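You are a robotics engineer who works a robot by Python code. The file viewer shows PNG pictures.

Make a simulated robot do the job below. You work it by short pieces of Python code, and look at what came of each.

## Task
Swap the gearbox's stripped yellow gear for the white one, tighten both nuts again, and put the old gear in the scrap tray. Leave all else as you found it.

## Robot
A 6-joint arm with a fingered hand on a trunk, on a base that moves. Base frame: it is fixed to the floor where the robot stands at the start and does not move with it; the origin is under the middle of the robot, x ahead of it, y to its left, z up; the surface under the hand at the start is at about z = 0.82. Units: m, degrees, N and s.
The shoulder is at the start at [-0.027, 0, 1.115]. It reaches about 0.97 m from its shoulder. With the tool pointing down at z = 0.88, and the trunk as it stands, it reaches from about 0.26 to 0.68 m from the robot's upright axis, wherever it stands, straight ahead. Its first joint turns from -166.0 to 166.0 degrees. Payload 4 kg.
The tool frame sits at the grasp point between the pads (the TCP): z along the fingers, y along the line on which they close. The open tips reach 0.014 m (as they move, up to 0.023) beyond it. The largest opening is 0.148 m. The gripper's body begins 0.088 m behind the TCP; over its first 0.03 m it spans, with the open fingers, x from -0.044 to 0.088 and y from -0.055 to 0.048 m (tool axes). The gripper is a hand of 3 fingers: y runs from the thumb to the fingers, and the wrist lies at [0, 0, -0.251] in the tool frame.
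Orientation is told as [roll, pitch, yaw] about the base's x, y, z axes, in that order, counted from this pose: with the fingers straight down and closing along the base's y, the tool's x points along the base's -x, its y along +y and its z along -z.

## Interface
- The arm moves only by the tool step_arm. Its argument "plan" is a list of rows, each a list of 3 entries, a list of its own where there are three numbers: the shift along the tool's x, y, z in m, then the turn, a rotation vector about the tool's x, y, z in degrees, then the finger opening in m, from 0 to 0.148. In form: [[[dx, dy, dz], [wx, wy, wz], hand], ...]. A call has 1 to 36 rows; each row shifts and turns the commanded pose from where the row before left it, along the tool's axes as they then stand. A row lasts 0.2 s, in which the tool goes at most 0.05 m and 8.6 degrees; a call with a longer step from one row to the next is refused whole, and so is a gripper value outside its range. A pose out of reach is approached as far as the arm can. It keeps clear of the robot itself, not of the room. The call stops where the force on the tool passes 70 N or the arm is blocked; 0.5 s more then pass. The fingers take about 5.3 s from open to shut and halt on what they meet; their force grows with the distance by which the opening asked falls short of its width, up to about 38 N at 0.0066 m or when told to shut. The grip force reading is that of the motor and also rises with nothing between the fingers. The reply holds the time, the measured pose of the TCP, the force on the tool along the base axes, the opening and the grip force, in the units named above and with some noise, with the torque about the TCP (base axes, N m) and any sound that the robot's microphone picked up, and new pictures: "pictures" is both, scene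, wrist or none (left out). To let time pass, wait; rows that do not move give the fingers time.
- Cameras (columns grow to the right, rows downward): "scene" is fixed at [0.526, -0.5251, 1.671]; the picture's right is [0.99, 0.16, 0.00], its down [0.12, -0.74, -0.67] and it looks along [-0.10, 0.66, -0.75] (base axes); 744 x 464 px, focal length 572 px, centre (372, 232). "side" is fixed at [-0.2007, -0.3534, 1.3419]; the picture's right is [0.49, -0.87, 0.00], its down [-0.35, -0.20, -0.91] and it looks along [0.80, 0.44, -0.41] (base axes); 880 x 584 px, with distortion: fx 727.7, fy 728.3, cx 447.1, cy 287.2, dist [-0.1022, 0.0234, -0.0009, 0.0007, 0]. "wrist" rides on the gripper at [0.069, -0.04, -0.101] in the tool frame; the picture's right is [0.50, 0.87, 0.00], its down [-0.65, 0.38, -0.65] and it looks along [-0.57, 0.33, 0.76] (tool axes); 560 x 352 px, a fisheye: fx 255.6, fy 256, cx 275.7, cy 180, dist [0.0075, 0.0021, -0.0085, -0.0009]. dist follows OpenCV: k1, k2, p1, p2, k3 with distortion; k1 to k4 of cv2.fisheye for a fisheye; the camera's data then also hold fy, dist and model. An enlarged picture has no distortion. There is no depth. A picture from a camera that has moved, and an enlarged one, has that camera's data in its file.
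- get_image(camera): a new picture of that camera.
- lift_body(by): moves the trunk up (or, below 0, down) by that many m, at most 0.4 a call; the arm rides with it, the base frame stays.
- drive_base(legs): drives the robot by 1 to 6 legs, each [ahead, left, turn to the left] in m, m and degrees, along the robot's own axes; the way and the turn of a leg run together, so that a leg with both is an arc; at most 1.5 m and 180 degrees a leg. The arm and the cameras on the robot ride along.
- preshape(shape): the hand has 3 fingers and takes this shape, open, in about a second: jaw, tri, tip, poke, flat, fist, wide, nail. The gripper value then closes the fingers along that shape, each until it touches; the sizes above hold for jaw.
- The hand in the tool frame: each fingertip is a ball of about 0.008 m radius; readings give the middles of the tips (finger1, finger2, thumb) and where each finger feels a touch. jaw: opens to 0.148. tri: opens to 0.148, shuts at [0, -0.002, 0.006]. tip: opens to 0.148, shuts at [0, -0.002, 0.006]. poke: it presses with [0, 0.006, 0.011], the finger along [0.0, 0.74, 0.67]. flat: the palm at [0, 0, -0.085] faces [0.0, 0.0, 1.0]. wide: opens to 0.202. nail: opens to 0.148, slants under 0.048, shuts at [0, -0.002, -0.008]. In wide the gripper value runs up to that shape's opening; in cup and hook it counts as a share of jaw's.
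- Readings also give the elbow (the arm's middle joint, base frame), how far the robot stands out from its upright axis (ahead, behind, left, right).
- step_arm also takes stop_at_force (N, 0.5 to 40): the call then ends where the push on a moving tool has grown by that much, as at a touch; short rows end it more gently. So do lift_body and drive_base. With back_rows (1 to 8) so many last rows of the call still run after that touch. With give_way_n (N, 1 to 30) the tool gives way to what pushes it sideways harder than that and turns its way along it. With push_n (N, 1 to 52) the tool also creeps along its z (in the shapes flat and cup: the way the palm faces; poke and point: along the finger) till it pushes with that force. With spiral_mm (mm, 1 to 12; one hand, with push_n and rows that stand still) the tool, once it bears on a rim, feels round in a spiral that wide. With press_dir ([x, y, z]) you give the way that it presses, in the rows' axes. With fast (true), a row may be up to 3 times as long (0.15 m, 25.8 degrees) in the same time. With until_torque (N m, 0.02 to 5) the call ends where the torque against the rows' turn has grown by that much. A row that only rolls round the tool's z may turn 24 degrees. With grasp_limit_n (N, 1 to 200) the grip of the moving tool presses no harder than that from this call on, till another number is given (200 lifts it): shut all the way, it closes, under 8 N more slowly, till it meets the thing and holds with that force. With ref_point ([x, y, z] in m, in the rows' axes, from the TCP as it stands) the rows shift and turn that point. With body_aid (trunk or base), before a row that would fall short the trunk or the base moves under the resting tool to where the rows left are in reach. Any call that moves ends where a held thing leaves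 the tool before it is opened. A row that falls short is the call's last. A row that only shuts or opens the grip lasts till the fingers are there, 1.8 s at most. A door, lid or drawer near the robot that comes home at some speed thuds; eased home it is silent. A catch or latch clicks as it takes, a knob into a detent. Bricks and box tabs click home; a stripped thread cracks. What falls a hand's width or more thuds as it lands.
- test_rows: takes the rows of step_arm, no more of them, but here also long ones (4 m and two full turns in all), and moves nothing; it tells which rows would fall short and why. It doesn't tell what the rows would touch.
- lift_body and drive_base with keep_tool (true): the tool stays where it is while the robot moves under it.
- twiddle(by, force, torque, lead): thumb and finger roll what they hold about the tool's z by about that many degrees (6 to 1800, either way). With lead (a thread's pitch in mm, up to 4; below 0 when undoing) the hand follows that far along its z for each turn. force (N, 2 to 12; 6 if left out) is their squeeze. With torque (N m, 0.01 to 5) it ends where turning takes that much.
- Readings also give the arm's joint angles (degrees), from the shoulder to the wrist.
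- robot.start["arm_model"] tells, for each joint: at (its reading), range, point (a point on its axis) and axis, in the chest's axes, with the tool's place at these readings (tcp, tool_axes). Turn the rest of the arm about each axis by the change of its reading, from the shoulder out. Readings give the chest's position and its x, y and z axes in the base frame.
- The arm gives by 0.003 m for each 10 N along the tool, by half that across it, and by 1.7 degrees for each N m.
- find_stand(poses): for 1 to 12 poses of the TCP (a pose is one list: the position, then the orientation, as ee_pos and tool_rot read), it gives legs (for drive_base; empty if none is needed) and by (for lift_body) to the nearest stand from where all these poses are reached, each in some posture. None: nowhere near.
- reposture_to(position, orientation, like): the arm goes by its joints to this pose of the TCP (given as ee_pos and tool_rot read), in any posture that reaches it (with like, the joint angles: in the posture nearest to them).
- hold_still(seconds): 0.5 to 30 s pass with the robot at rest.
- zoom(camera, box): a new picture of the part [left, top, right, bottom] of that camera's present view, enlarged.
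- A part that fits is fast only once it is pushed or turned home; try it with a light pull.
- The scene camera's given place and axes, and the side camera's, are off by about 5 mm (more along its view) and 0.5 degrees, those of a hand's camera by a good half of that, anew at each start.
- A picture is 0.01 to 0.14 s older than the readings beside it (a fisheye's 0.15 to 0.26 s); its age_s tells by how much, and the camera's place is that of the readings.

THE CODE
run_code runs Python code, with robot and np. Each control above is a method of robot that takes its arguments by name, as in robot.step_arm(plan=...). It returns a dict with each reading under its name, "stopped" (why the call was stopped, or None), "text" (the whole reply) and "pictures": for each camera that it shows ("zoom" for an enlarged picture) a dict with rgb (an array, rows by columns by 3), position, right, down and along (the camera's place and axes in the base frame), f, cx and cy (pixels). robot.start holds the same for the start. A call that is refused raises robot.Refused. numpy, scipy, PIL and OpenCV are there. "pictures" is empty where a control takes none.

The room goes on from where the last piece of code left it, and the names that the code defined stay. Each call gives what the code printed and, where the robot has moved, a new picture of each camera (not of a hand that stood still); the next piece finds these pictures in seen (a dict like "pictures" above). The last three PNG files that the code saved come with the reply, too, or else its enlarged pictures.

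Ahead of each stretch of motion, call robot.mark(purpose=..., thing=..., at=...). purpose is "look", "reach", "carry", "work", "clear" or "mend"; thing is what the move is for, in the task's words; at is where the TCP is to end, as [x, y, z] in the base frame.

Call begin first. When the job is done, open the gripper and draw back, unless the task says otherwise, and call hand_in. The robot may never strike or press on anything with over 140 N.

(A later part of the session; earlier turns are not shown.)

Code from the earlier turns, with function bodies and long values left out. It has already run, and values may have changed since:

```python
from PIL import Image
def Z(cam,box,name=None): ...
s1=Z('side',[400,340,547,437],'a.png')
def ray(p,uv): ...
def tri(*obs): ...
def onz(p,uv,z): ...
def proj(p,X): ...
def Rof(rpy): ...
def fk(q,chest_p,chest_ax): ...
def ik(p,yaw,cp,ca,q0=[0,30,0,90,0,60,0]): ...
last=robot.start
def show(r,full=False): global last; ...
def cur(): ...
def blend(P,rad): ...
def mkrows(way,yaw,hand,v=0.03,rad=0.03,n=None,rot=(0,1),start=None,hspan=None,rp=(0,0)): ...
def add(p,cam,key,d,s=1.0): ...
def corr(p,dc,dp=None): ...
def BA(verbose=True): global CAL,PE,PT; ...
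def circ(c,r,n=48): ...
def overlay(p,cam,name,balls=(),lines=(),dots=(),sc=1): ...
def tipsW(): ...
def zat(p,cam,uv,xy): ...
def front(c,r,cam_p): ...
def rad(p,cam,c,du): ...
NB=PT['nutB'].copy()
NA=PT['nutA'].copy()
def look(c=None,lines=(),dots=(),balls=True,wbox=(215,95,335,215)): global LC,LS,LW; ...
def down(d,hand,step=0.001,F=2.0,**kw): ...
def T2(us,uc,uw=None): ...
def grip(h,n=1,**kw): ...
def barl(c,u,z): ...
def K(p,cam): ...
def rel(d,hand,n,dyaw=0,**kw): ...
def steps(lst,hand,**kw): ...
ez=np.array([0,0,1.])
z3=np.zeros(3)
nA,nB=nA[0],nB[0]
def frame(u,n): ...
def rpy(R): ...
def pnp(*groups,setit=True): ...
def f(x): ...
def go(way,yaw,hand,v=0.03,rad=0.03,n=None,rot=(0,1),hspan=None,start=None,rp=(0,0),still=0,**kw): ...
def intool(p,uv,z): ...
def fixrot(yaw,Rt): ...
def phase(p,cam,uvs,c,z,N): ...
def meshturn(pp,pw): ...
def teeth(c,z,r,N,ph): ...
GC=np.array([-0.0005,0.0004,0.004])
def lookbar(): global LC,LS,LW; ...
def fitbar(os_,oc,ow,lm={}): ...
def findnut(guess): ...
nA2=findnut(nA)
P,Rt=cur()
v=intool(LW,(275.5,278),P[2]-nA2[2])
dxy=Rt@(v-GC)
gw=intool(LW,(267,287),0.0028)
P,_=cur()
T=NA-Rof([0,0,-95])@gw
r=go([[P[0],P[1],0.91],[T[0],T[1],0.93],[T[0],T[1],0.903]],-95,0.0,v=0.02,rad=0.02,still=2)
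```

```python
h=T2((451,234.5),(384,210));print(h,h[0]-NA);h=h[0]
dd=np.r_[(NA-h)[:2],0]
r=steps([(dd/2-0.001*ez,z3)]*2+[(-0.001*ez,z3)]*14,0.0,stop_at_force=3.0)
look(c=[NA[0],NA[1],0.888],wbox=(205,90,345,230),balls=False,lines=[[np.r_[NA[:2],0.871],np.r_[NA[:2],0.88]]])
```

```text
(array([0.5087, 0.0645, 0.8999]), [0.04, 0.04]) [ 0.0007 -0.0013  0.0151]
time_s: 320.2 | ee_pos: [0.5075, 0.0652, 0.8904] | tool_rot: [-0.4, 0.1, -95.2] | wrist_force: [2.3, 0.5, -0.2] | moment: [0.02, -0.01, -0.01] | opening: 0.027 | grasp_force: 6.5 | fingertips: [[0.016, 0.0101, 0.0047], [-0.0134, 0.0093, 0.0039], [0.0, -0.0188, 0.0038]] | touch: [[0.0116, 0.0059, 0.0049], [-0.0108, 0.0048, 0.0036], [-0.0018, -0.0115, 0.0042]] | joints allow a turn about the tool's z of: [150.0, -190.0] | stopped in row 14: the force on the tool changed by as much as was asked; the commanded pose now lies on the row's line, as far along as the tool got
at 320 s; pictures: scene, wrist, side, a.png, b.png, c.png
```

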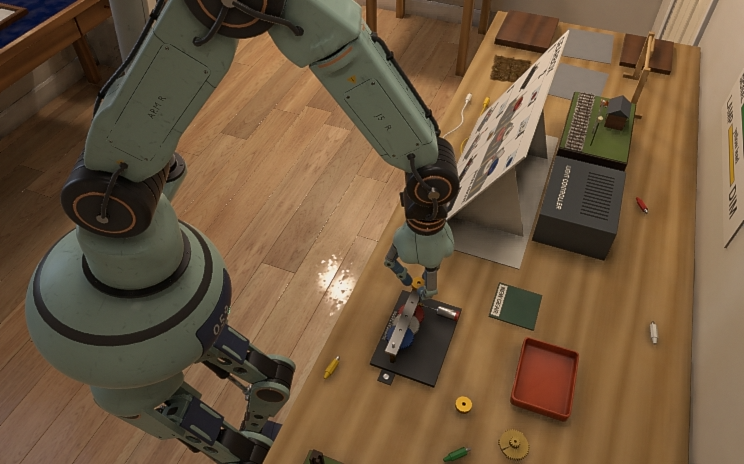

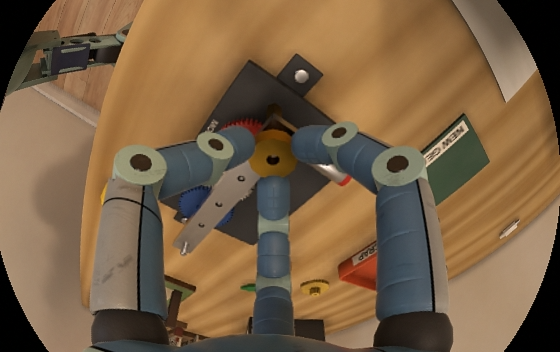

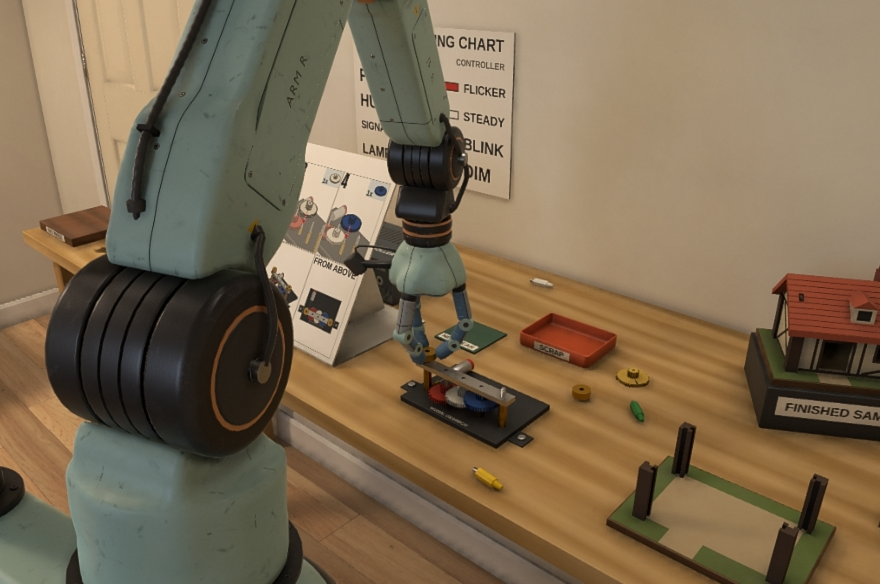

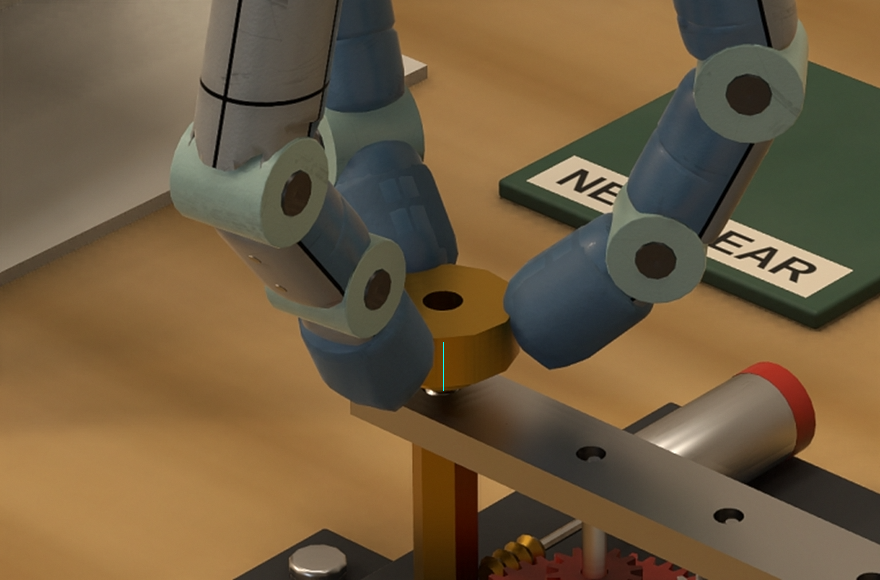

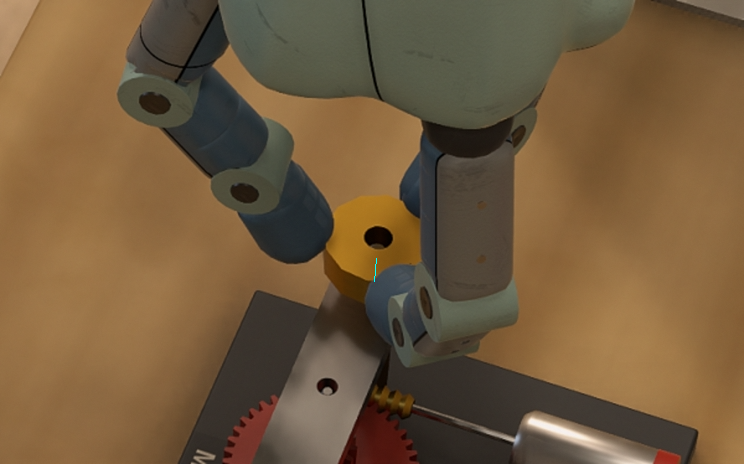

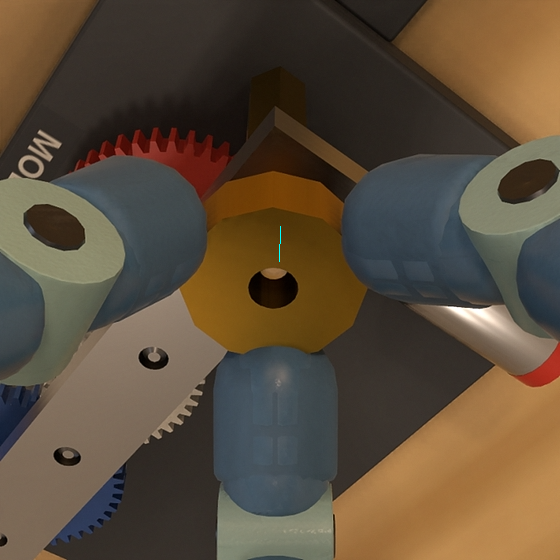

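```python
h=T2((443,300),(378.5,237.5));print(h,h[0]-NA);h=h[0]
P,Rt=cur();v=intool(LW,(273,288),P[2]-h[2]);dd=Rt@v;dd[2]=-0.0008;print(v,dd)
robot.mark(purpose='work',thing='far nut',at=[NA[0],NA[1],0.887])
r=steps([(dd/3,fixrot(-95.2,Rt)/3)]*3,0.032)
r=show(robot.twiddle(by=1800,force=10,torque=0.2,lead=1.0))
look(c=[NA[0],NA[1],0.882],wbox=(205,90,345,230),balls=False,dots=[NA])
```

```text
(array([0.508 , 0.0658, 0.8879]), [0.03, 0.03]) [ 0.0001 -0.      0.0031]
[ 0.0012 -0.0009  0.0025] [-0.0008  0.0013 -0.0008]
time_s: 321.0 | ee_pos: [0.5064, 0.0655, 0.8898] | tool_rot: [0.4, -0.3, -94.7] | wrist_force: [0.4, 0.0, 0.8] | moment: [-0.01, 0.0, 0.0] | opening: 0.0313 | grasp_force: 0.1 | fingertips: [[0.0178, 0.0107, 0.006], [-0.0176, 0.0096, 0.0051], [-0.0005, -0.0213, 0.0045]] | touch: [-, [-0.0108, 0.0062, 0.0044], -] | joints allow a turn about the tool's z of: [150.0, -190.0]
time_s: 385.0 | ee_pos: [0.5055, 0.0669, 0.8854] | tool_rot: [0.6, -0.1, 134.0] | wrist_force: [-0.4, 0.6, -0.1] | mean force: [0.67, 0.05, -0.2] | moment: [0.04, -0.03, 0.01] | opening: 0.0532 | grasp_force: 0.0 | fingertips: [[0.0304, 0.0172, 0.0057], [-0.0296, 0.0173, 0.0057], [-0.0006, -0.0333, 0.0064]] | fingers rolled: 1087.0 | strokes: 8
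at 385 s; pictures: scene, wrist, side, a.png, b.png, c.png
```

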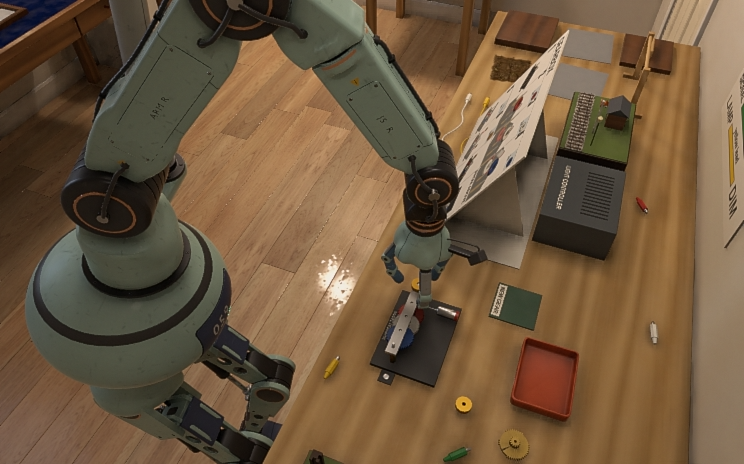

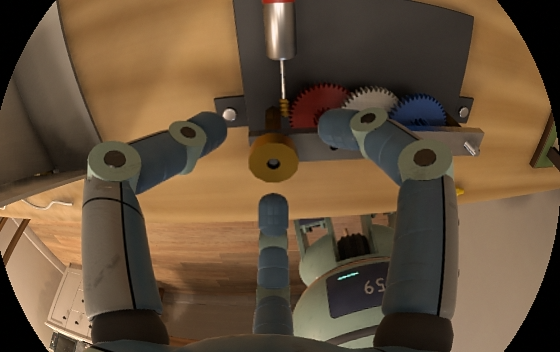

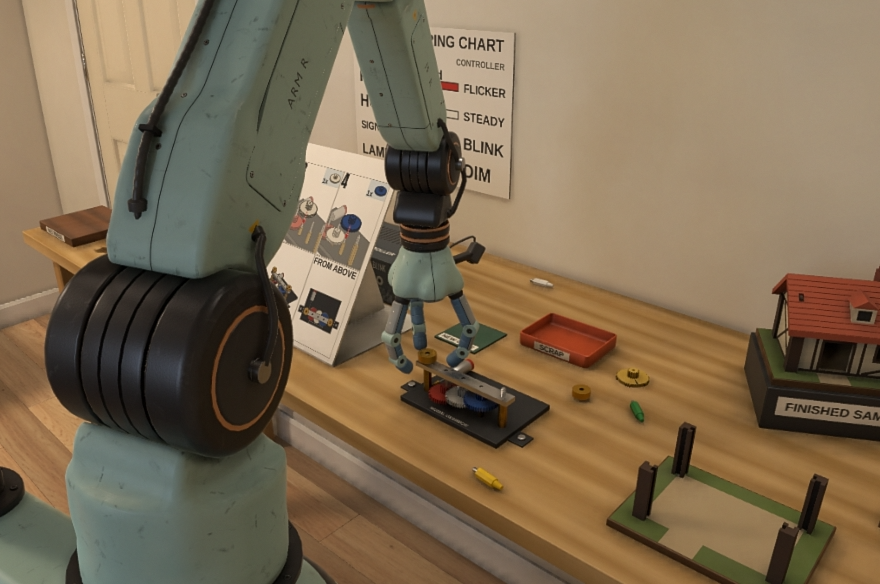

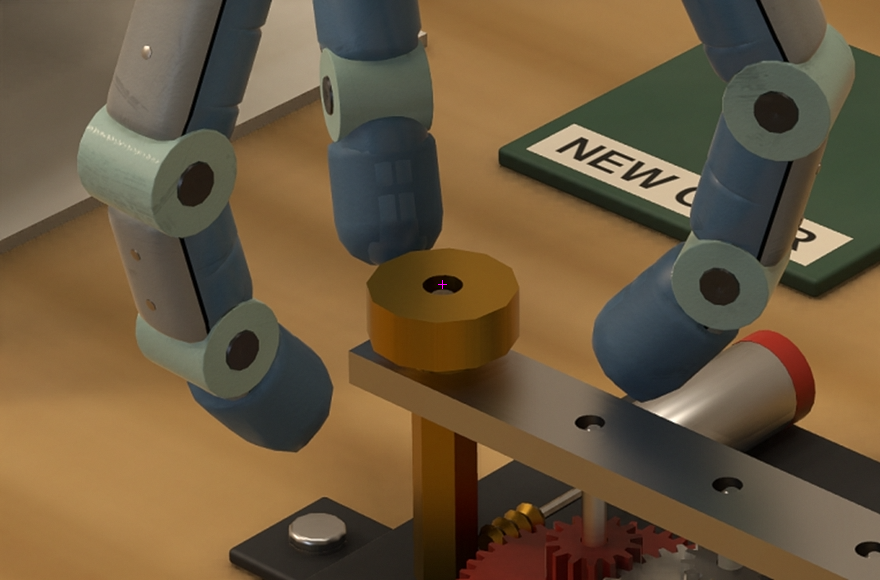

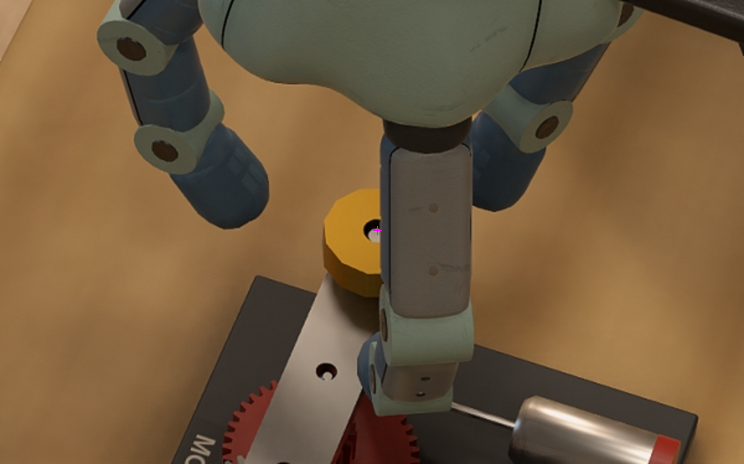

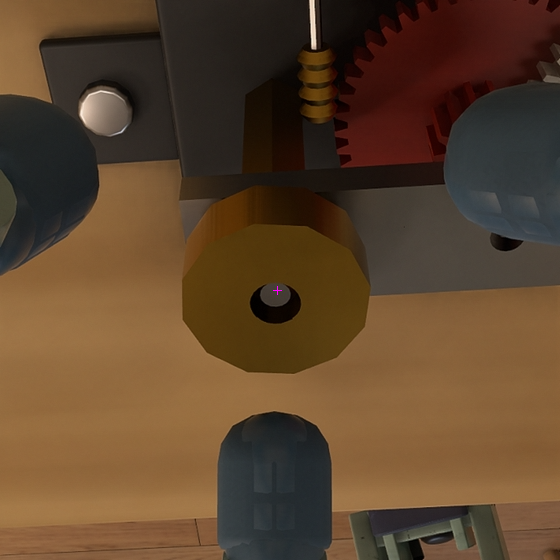

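```python
print(r['text']);print(r['stopped'])
s1b=Z('side',[400,340,547,437])
def crop(p,b,sc=4): return Image.fromarray(p['rgb']).crop(b).resize(((b[2]-b[0])*sc,(b[3]-b[1])*sc),Image.LANCZOS)
def pair(a,b,name):
    im=Image.new('RGB',(a.width*2,a.height));im.paste(a,(0,0));im.paste(b,(a.width,0));im.save(name)
pair(crop(s1,(85,35,245,175)),crop(s1b,(85,35,245,175)),'a.png')
```

```text
time_s: 385.0
ee_pos: [0.5055, 0.0669, 0.8854]
tool_rot: [0.6, -0.1, 134.0]
wrist_force: [-0.4, 0.6, -0.1]
mean force: [0.67, 0.05, -0.2]
moment: [0.04, -0.03, 0.01]
opening: 0.0532
grasp_force: 0.0
shape: tip
fingertips: [[0.0304, 0.0172, 0.0057], [-0.0296, 0.0173, 0.0057], [-0.0006, -0.0333, 0.0064]]
joint angles: [-9.0, 23.9, 0.0, 117.1, -3.0, 31.5, 147.6]
elbow: [0.3024, 0.0322, 1.4109]
trunk travel left (down, up): [-0.265, 0.051]
robot x, y, heading: [0.102, -0.0011, 0.1]
stands out: [0.513, 0.284, 0.331, 0.26]
chest position: [0.0448, 0.0005, 1.119]
chest axes: [[0.9899, 0.0024, -0.1417], [-0.0024, 1.0, 0.0], [0.1417, 0.0003, 0.9899]]
fingers rolled: 1087.0
strokes: 8
None
at 385 s; pictures: a.png
```

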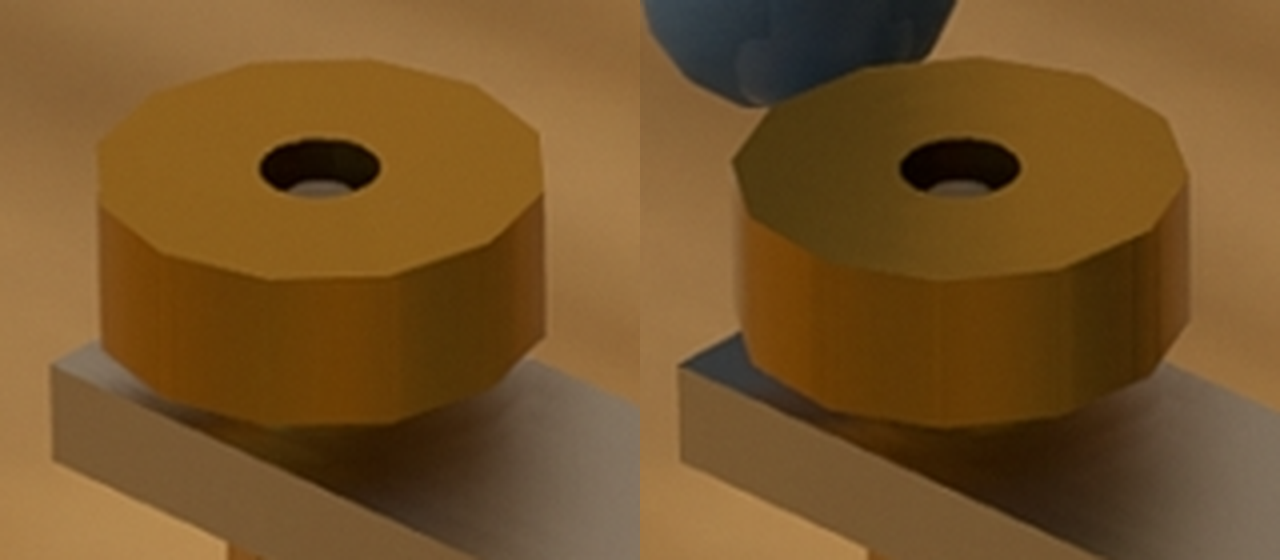

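```python
r=show(robot.twiddle(by=240,force=10,torque=0.2,lead=1.0))
look(c=[NA[0],NA[1],0.882],wbox=(205,90,345,230),balls=False,dots=[NA])
s1c=Z('side',[400,340,547,437])
pair(crop(s1b,(85,35,245,175)),crop(s1c,(85,35,245,175)),'a.png')
```

```text
time_s: 426.5 | ee_pos: [0.5111, 0.0698, 0.8863] | tool_rot: [-0.6, -0.4, -133.4] | wrist_force: [0.0, 0.4, 1.6] | mean force: [0.01, 0.69, 0.04] | moment: [-0.12, 0.01, 0.0] | opening: 0.0691 | grasp_force: 0.0 | fingertips: [[0.0366, 0.0212, 0.0059], [-0.0363, 0.0212, 0.0057], [0.0013, -0.0432, 0.0055]] | touch: [-, [-0.035, 0.0244, 0.0152], -] | fingers rolled: 240.0 | strokes: 4
at 427 s; pictures: scene, wrist, side, b.png, c.png, a.png
```

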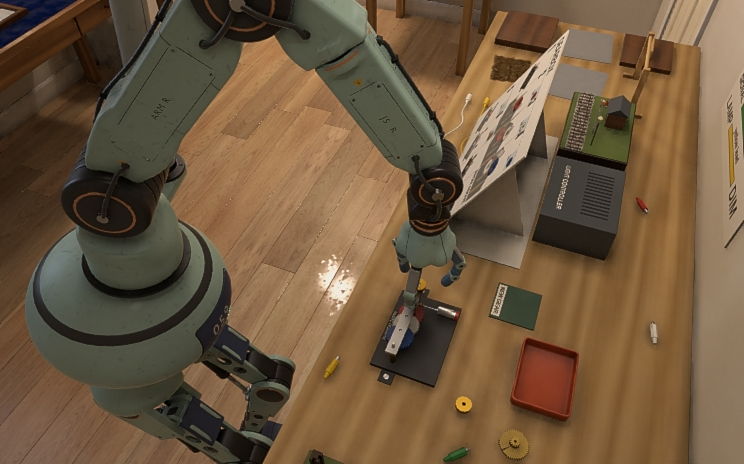

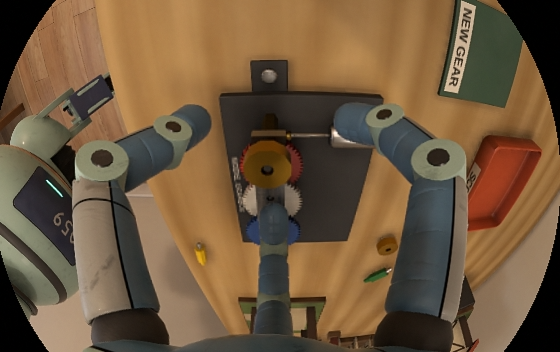

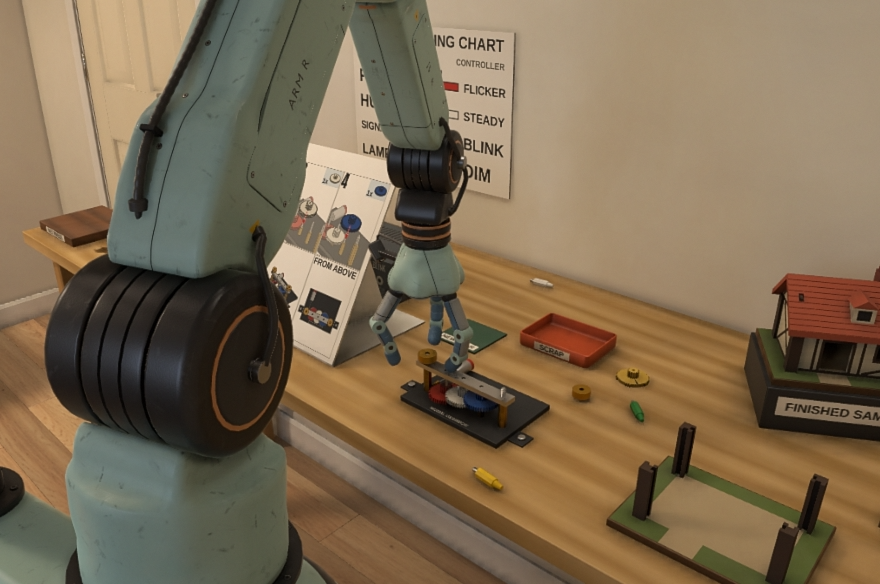

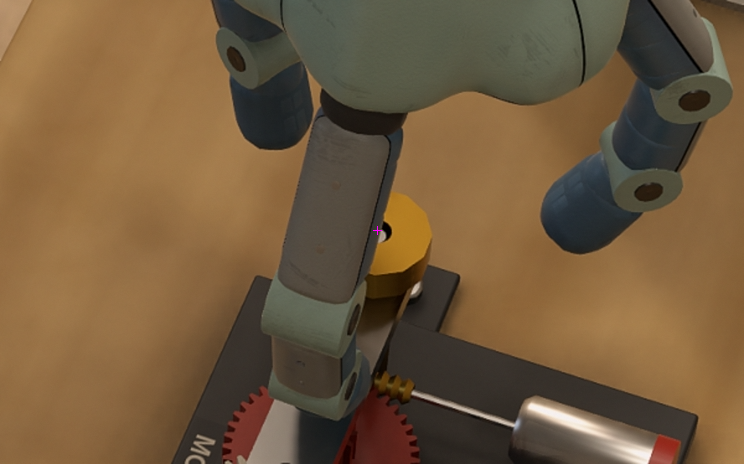

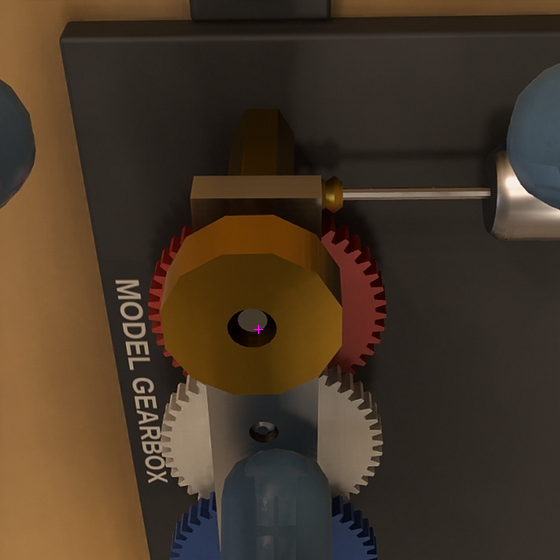

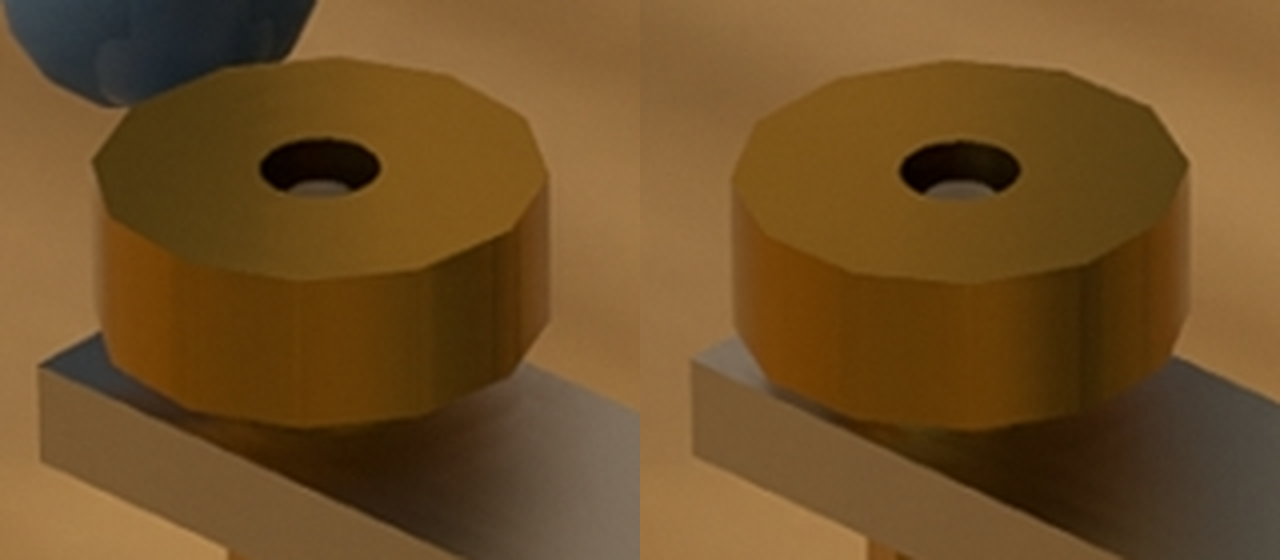

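```python
P,Rt=cur();v=intool(LW,(252,327),0.0015);dd=Rt@v;dd[2]=0.0018;print(v,dd)
robot.mark(purpose='work',thing='far nut',at=[NA[0],NA[1],0.888])
r=steps([(dd*[0.2,0.2,1],fixrot(-133.4,Rt)/2),(dd*[0.4,0.4,0],fixrot(-133.4,Rt)/2),(dd*[0.4,0.4,0],z3)]+[(z3,z3)],0.033)
look(c=[NA[0],NA[1],0.882],wbox=(205,90,345,230),balls=True,dots=[NA])
```

```text
[-0.0051 -0.0005  0.0015] [-0.0039 -0.0033  0.0018]
time_s: 427.8 | ee_pos: [0.5087, 0.0661, 0.8876] | tool_rot: [0.0, 0.2, -133.5] | wrist_force: [-0.6, -0.2, -0.4] | moment: [0.0, 0.01, -0.01] | opening: 0.0329 | grasp_force: 0.1 | fingertips: [[0.0199, 0.011, 0.0048], [-0.0172, 0.0098, 0.0045], [-0.0002, -0.022, 0.0051]] | joints allow a turn about the tool's z of: [120.0, -220.0]
at 428 s; pictures: scene, wrist, side, a.png, b.png, c.png
```

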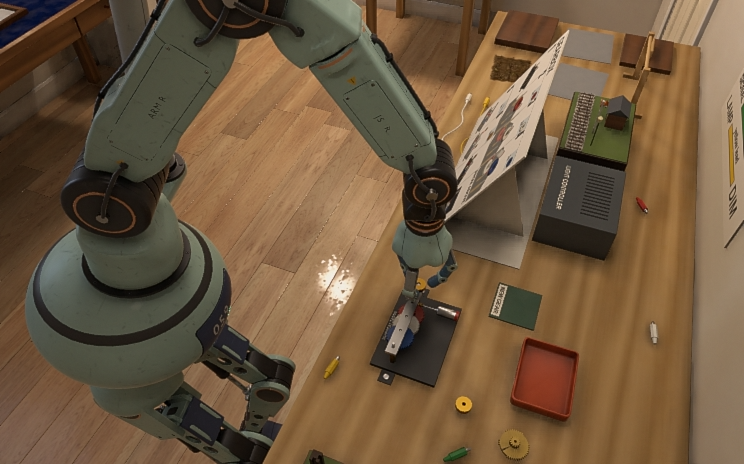

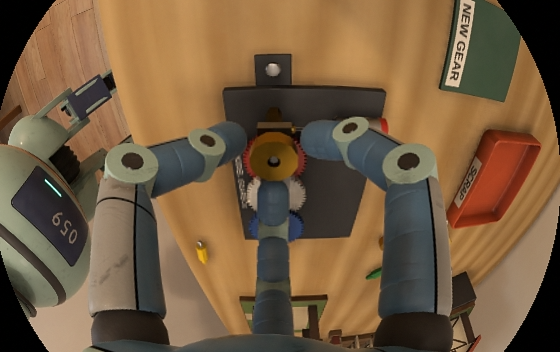

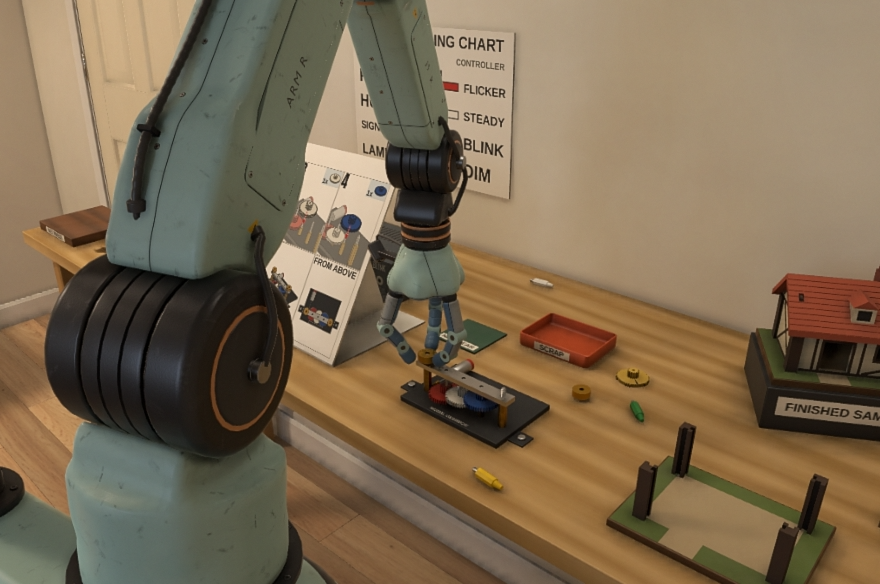

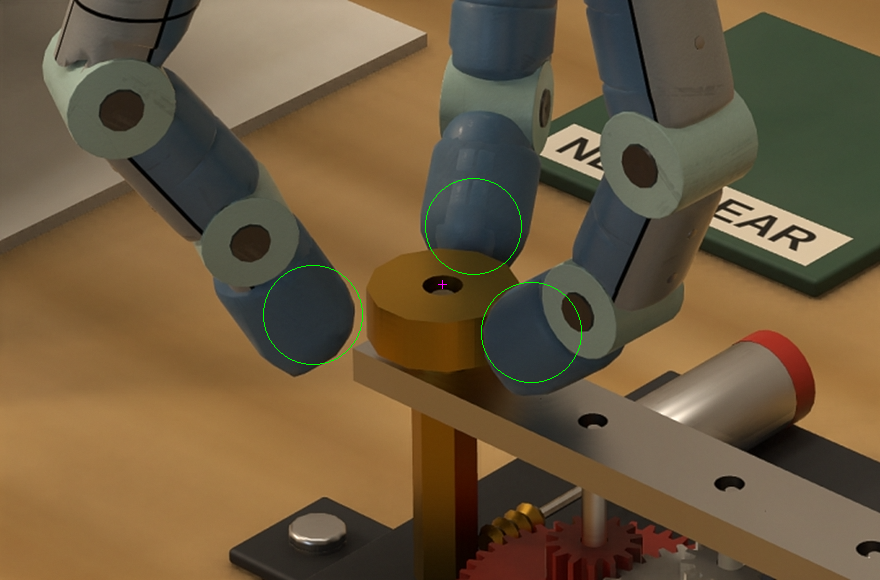

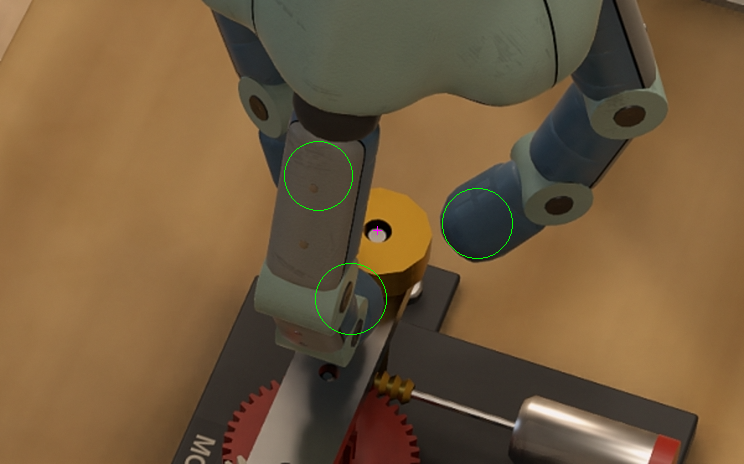

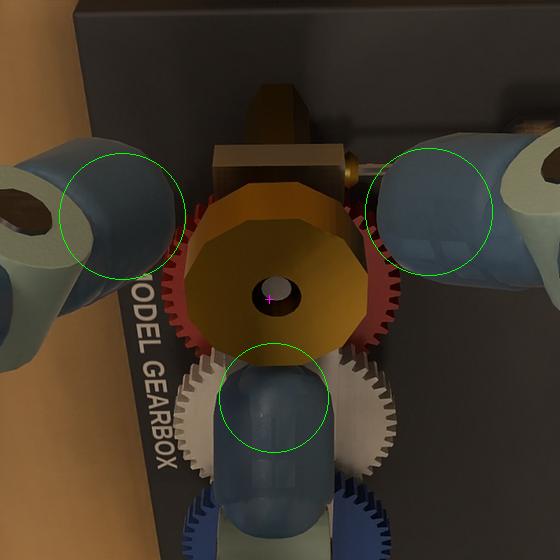

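```python
r=grip(0.0,3,grasp_limit_n=20)
r=show(robot.step_arm(plan=[[[0,0,0],[0,0,2.5],0.0]]*10,until_torque=0.2))
look(c=[NA[0],NA[1],0.882],wbox=(205,90,345,230),balls=False,dots=[NA])
```

```text
time_s: 429.7 | ee_pos: [0.5076, 0.0671, 0.888] | tool_rot: [0.0, 0.2, -133.5] | wrist_force: [2.2, 0.5, 0.0] | mean force: [0.55, 0.08, 0.31] | moment: [-0.02, -0.02, -0.01] | opening: 0.0202 | grasp_force: 20.6 | fingertips: [[0.0147, 0.0087, 0.0062], [-0.0129, 0.0092, 0.006], [0.0001, -0.0164, 0.0059]] | touch: [[0.0117, 0.0057, 0.0055], [-0.0105, 0.0053, 0.0055], [-0.0007, -0.0121, 0.0042]] | joints allow a turn about the tool's z of: [120.0, -220.0]
time_s: 431.9 | ee_pos: [0.507, 0.0649, 0.8856] | tool_rot: [-0.1, 0.0, -149.3] | wrist_force: [0.3, -0.7, 0.7] | moment: [0.04, -0.02, 0.22] | opening: 0.0196 | grasp_force: 20.4 | fingertips: [[0.0156, 0.0068, 0.0051], [-0.0129, 0.0096, 0.0045], [0.0005, -0.0166, 0.0043]] | touch: [[0.0119, 0.0045, 0.0044], [-0.0096, 0.0057, 0.0051], [0.0009, -0.0118, 0.0047]] | joints allow a turn about the tool's z of: [100.0, -240.0] | stopped in row 8: the torque grew by the amount asked; the commanded pose is now the measured one
at 432 s; pictures: scene, wrist, side, a.png, b.png, c.png
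```

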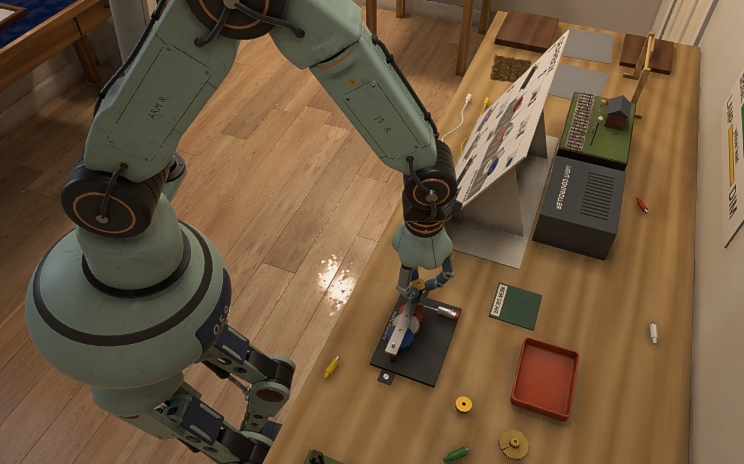

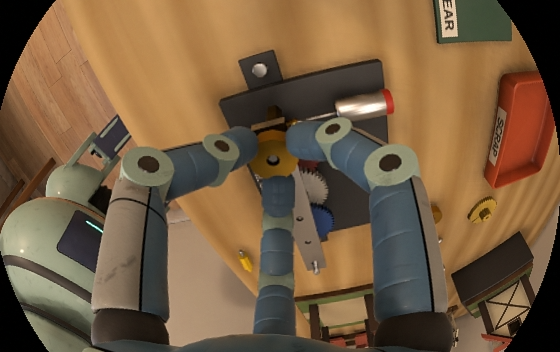

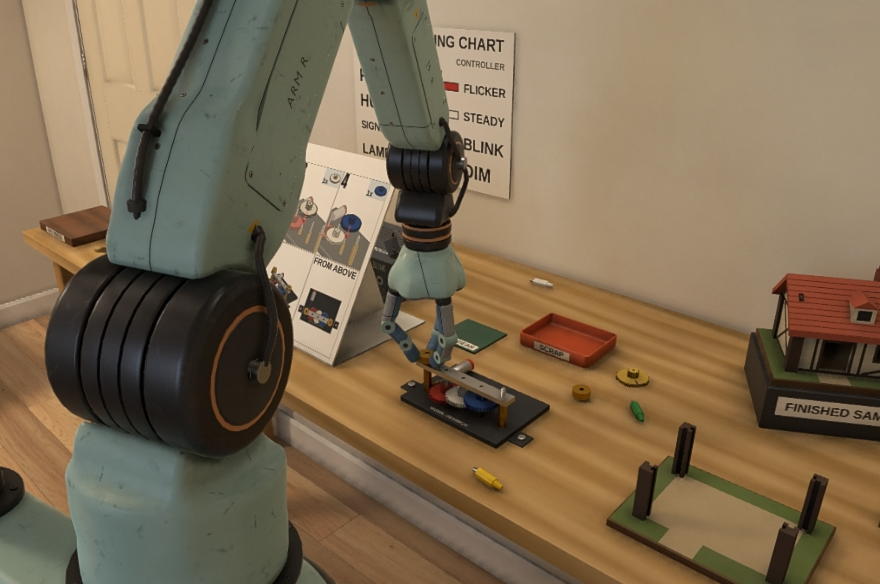

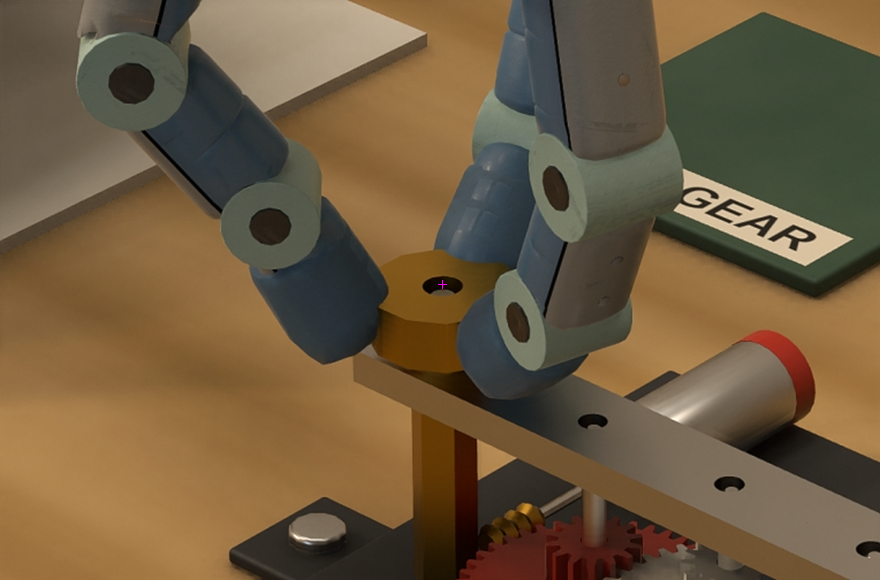

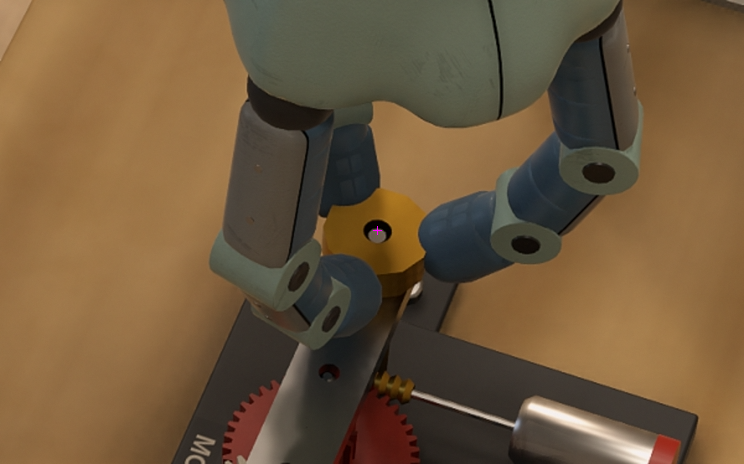

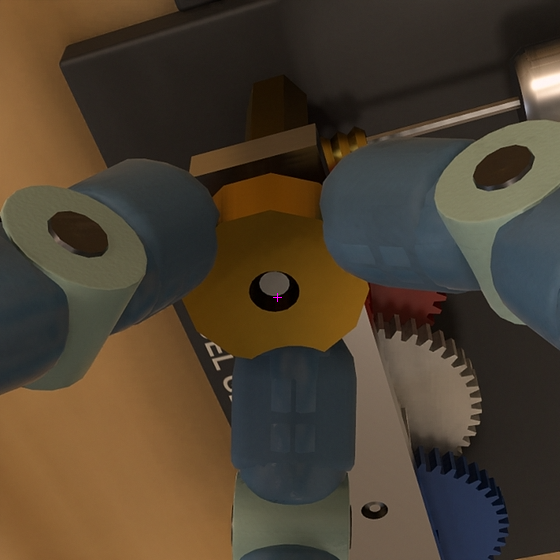

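```python
P,_=cur();last['ee_pos']=[NA[0],NA[1],0.8872]
robot.mark(purpose='clear',thing='far nut',at=P.tolist())
r=grip(0.038,1,grasp_limit_n=6)
nB2=findnut(nB);print(nB2,nB);assert np.linalg.norm(nB2-nB)<0.004
P,_=cur()
robot.mark(purpose='reach',thing='near nut',at=[nB2[0],nB2[1],0.836])
r=go([[P[0],P[1],0.93],[nB2[0],nB2[1],0.90],[nB2[0],nB2[1],0.8385]],-95,0.038,v=0.025,rad=0.025,rot=(0.12,0.85),still=1)
look(wbox=(205,90,345,230),dots=[nB2],balls=False)
```

```text
time_s: 433.6 | ee_pos: [0.5066, 0.0644, 0.8872] | tool_rot: [-0.1, 0.0, -149.7] | wrist_force: [0.4, 0.8, 0.1] | mean force: [-0.08, -0.33, -0.28] | moment: [0.01, -0.02, 0.01] | opening: 0.0388 | grasp_force: 0.1 | fingertips: [[0.0242, 0.0131, 0.0058], [-0.0224, 0.0145, 0.0064], [-0.0001, -0.0267, 0.006]] | joints allow a turn about the tool's z of: [100.0, -240.0]
dark px 462 median [230. 170.  51.]
[ 0.6003 -0.1145  0.8338] [ 0.6002 -0.1145  0.8338]
time_s: 437.6 | ee_pos: [0.6, -0.1137, 0.8384] | tool_rot: [0.0, 0.0, -94.8] | wrist_force: [-0.4, 0.8, 0.0] | moment: [-0.01, 0.02, 0.01] | opening: 0.0388 | grasp_force: 0.1 | fingertips: [[0.0242, 0.0131, 0.0058], [-0.0224, 0.0145, 0.0064], [-0.0001, -0.0267, 0.006]] | joints allow a turn about the tool's z of: [180.0, -160.0]
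at 438 s; pictures: scene, wrist, side, a.png, b.png, c.png
```

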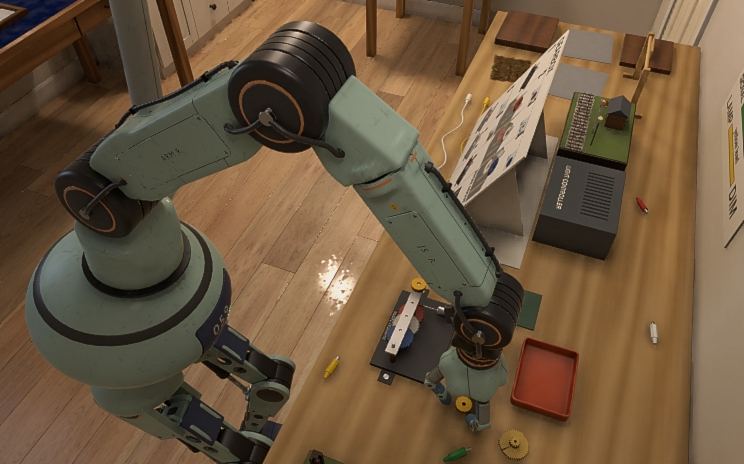

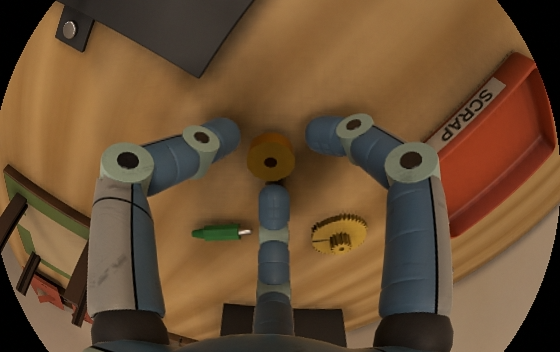

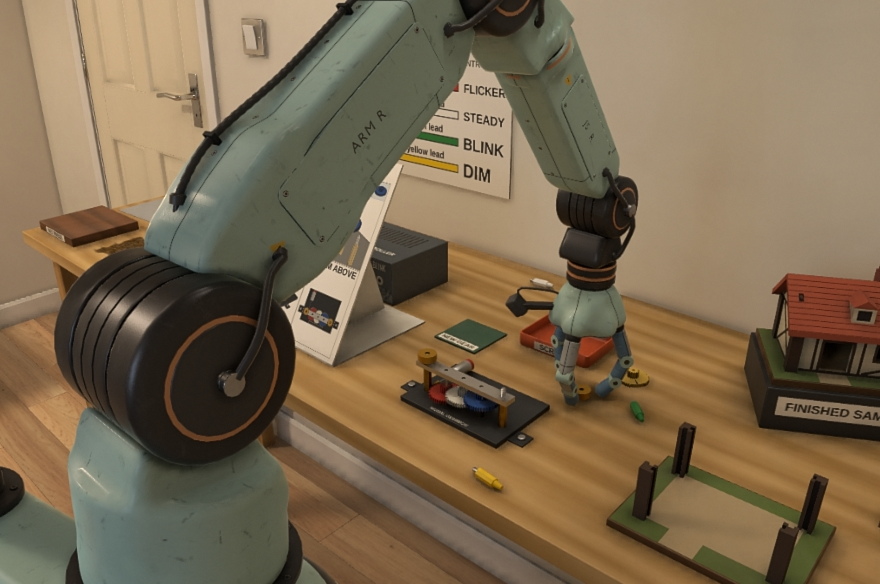

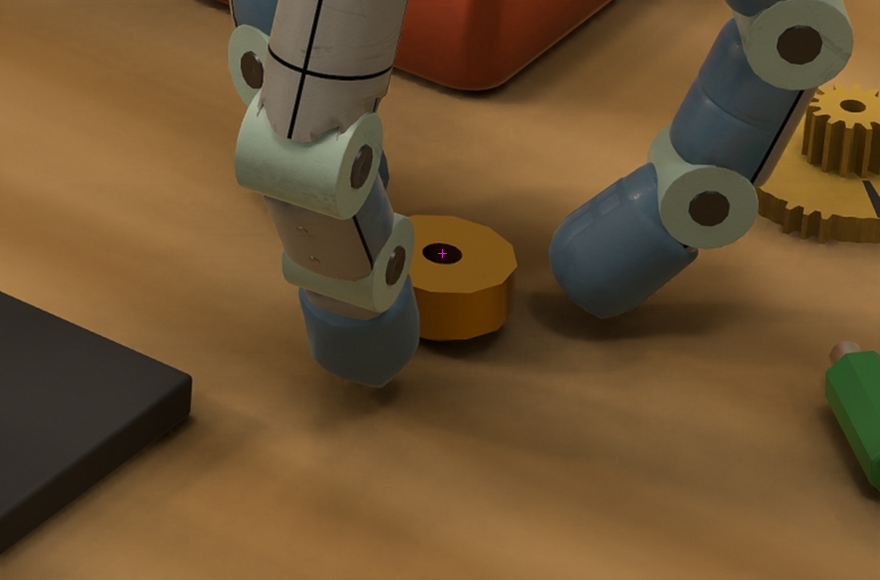

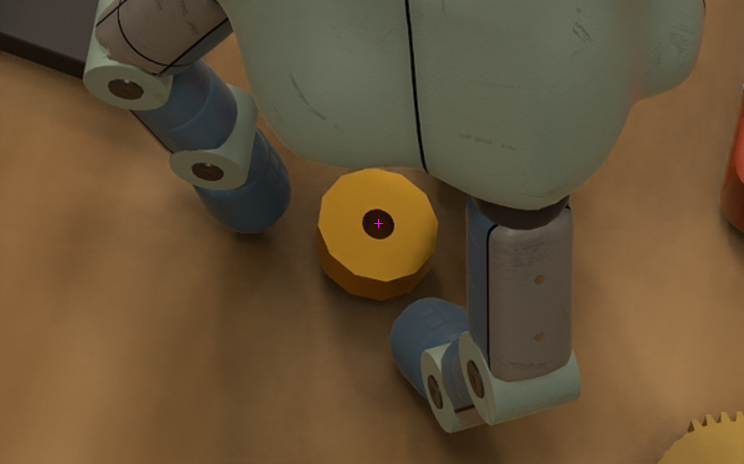

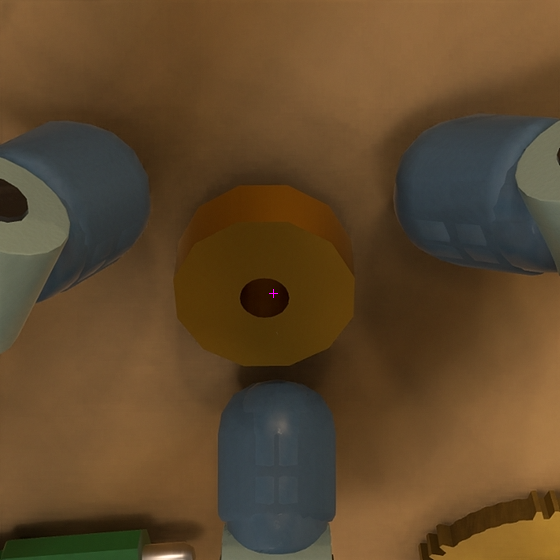

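```python
P,Rt=cur()
v=intool(LW,(264.5,298),P[2]-nB2[2]);dxy=Rt@v;dxy[2]=0.8362-P[2];print(v,dxy)
r=steps([(dxy/2,z3)]*2,0.038)
r=grip(0.0,3,grasp_limit_n=6)
assert r['grasp_force']>4.5 and '-,' not in r['text'].split('touch: ')[1].split('\n')[0]
P,_=cur()
robot.mark(purpose='carry',thing='near nut',at=[NB[0],NB[1],0.891])
r=go([[P[0],P[1],0.91],[NB[0],NB[1],0.93],[NB[0],NB[1],0.903]],-92,0.0,v=0.02,rad=0.02,still=2)
look(c=[NB[0],NB[1],0.888],wbox=(205,90,345,230),balls=False,lines=[[np.r_[NB[:2],0.871],np.r_[NB[:2],0.89]]])
```

```text
[-0.0021 -0.0004  0.0046] [-0.0005 -0.0021 -0.0022]
time_s: 438.3 | ee_pos: [0.5992, -0.1154, 0.8354] | tool_rot: [0.0, 0.0, -94.8] | wrist_force: [-0.3, 0.7, -0.1] | moment: [-0.02, 0.0, 0.04] | opening: 0.0388 | grasp_force: 0.0 | fingertips: [[0.0242, 0.0131, 0.0058], [-0.0224, 0.0145, 0.0064], [-0.0001, -0.0267, 0.006]] | joints allow a turn about the tool's z of: [180.0, -160.0]
time_s: 440.1 | ee_pos: [0.5993, -0.1152, 0.8353] | tool_rot: [0.0, 0.0, -94.8] | wrist_force: [0.2, 0.4, -1.1] | mean force: [0.06, -0.11, 0.1] | moment: [-0.02, -0.01, 0.02] | opening: 0.0217 | grasp_force: 4.6 | fingertips: [[0.0154, 0.0087, 0.0056], [-0.0158, 0.0082, 0.0053], [0.0001, -0.0186, 0.0068]] | touch: [[0.0095, 0.0065, 0.0052], [-0.0098, 0.0071, 0.0048], [0.0001, -0.012, 0.006]] | joints allow a turn about the tool's z of: [180.0, -160.0]
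time_s: 444.0 | ee_pos: [0.4823, -0.0541, 0.9034] | tool_rot: [-0.3, 0.0, -92.3] | wrist_force: [0.3, 0.1, 0.1] | mean force: [0.35, -0.25, -0.79] | moment: [0.02, 0.01, -0.01] | opening: 0.0217 | grasp_force: 4.3 | fingertips: [[0.0154, 0.0087, 0.0056], [-0.0167, 0.0097, 0.0055], [0.0006, -0.0186, 0.0051]] | touch: [[0.0094, 0.0072, 0.0063], [-0.0097, 0.0077, 0.0061], [0.0006, -0.0124, 0.005]] | joints allow a turn about the tool's z of: [180.0, -160.0]
at 444 s; pictures: scene, wrist, side, a.png, b.png, c.png
```

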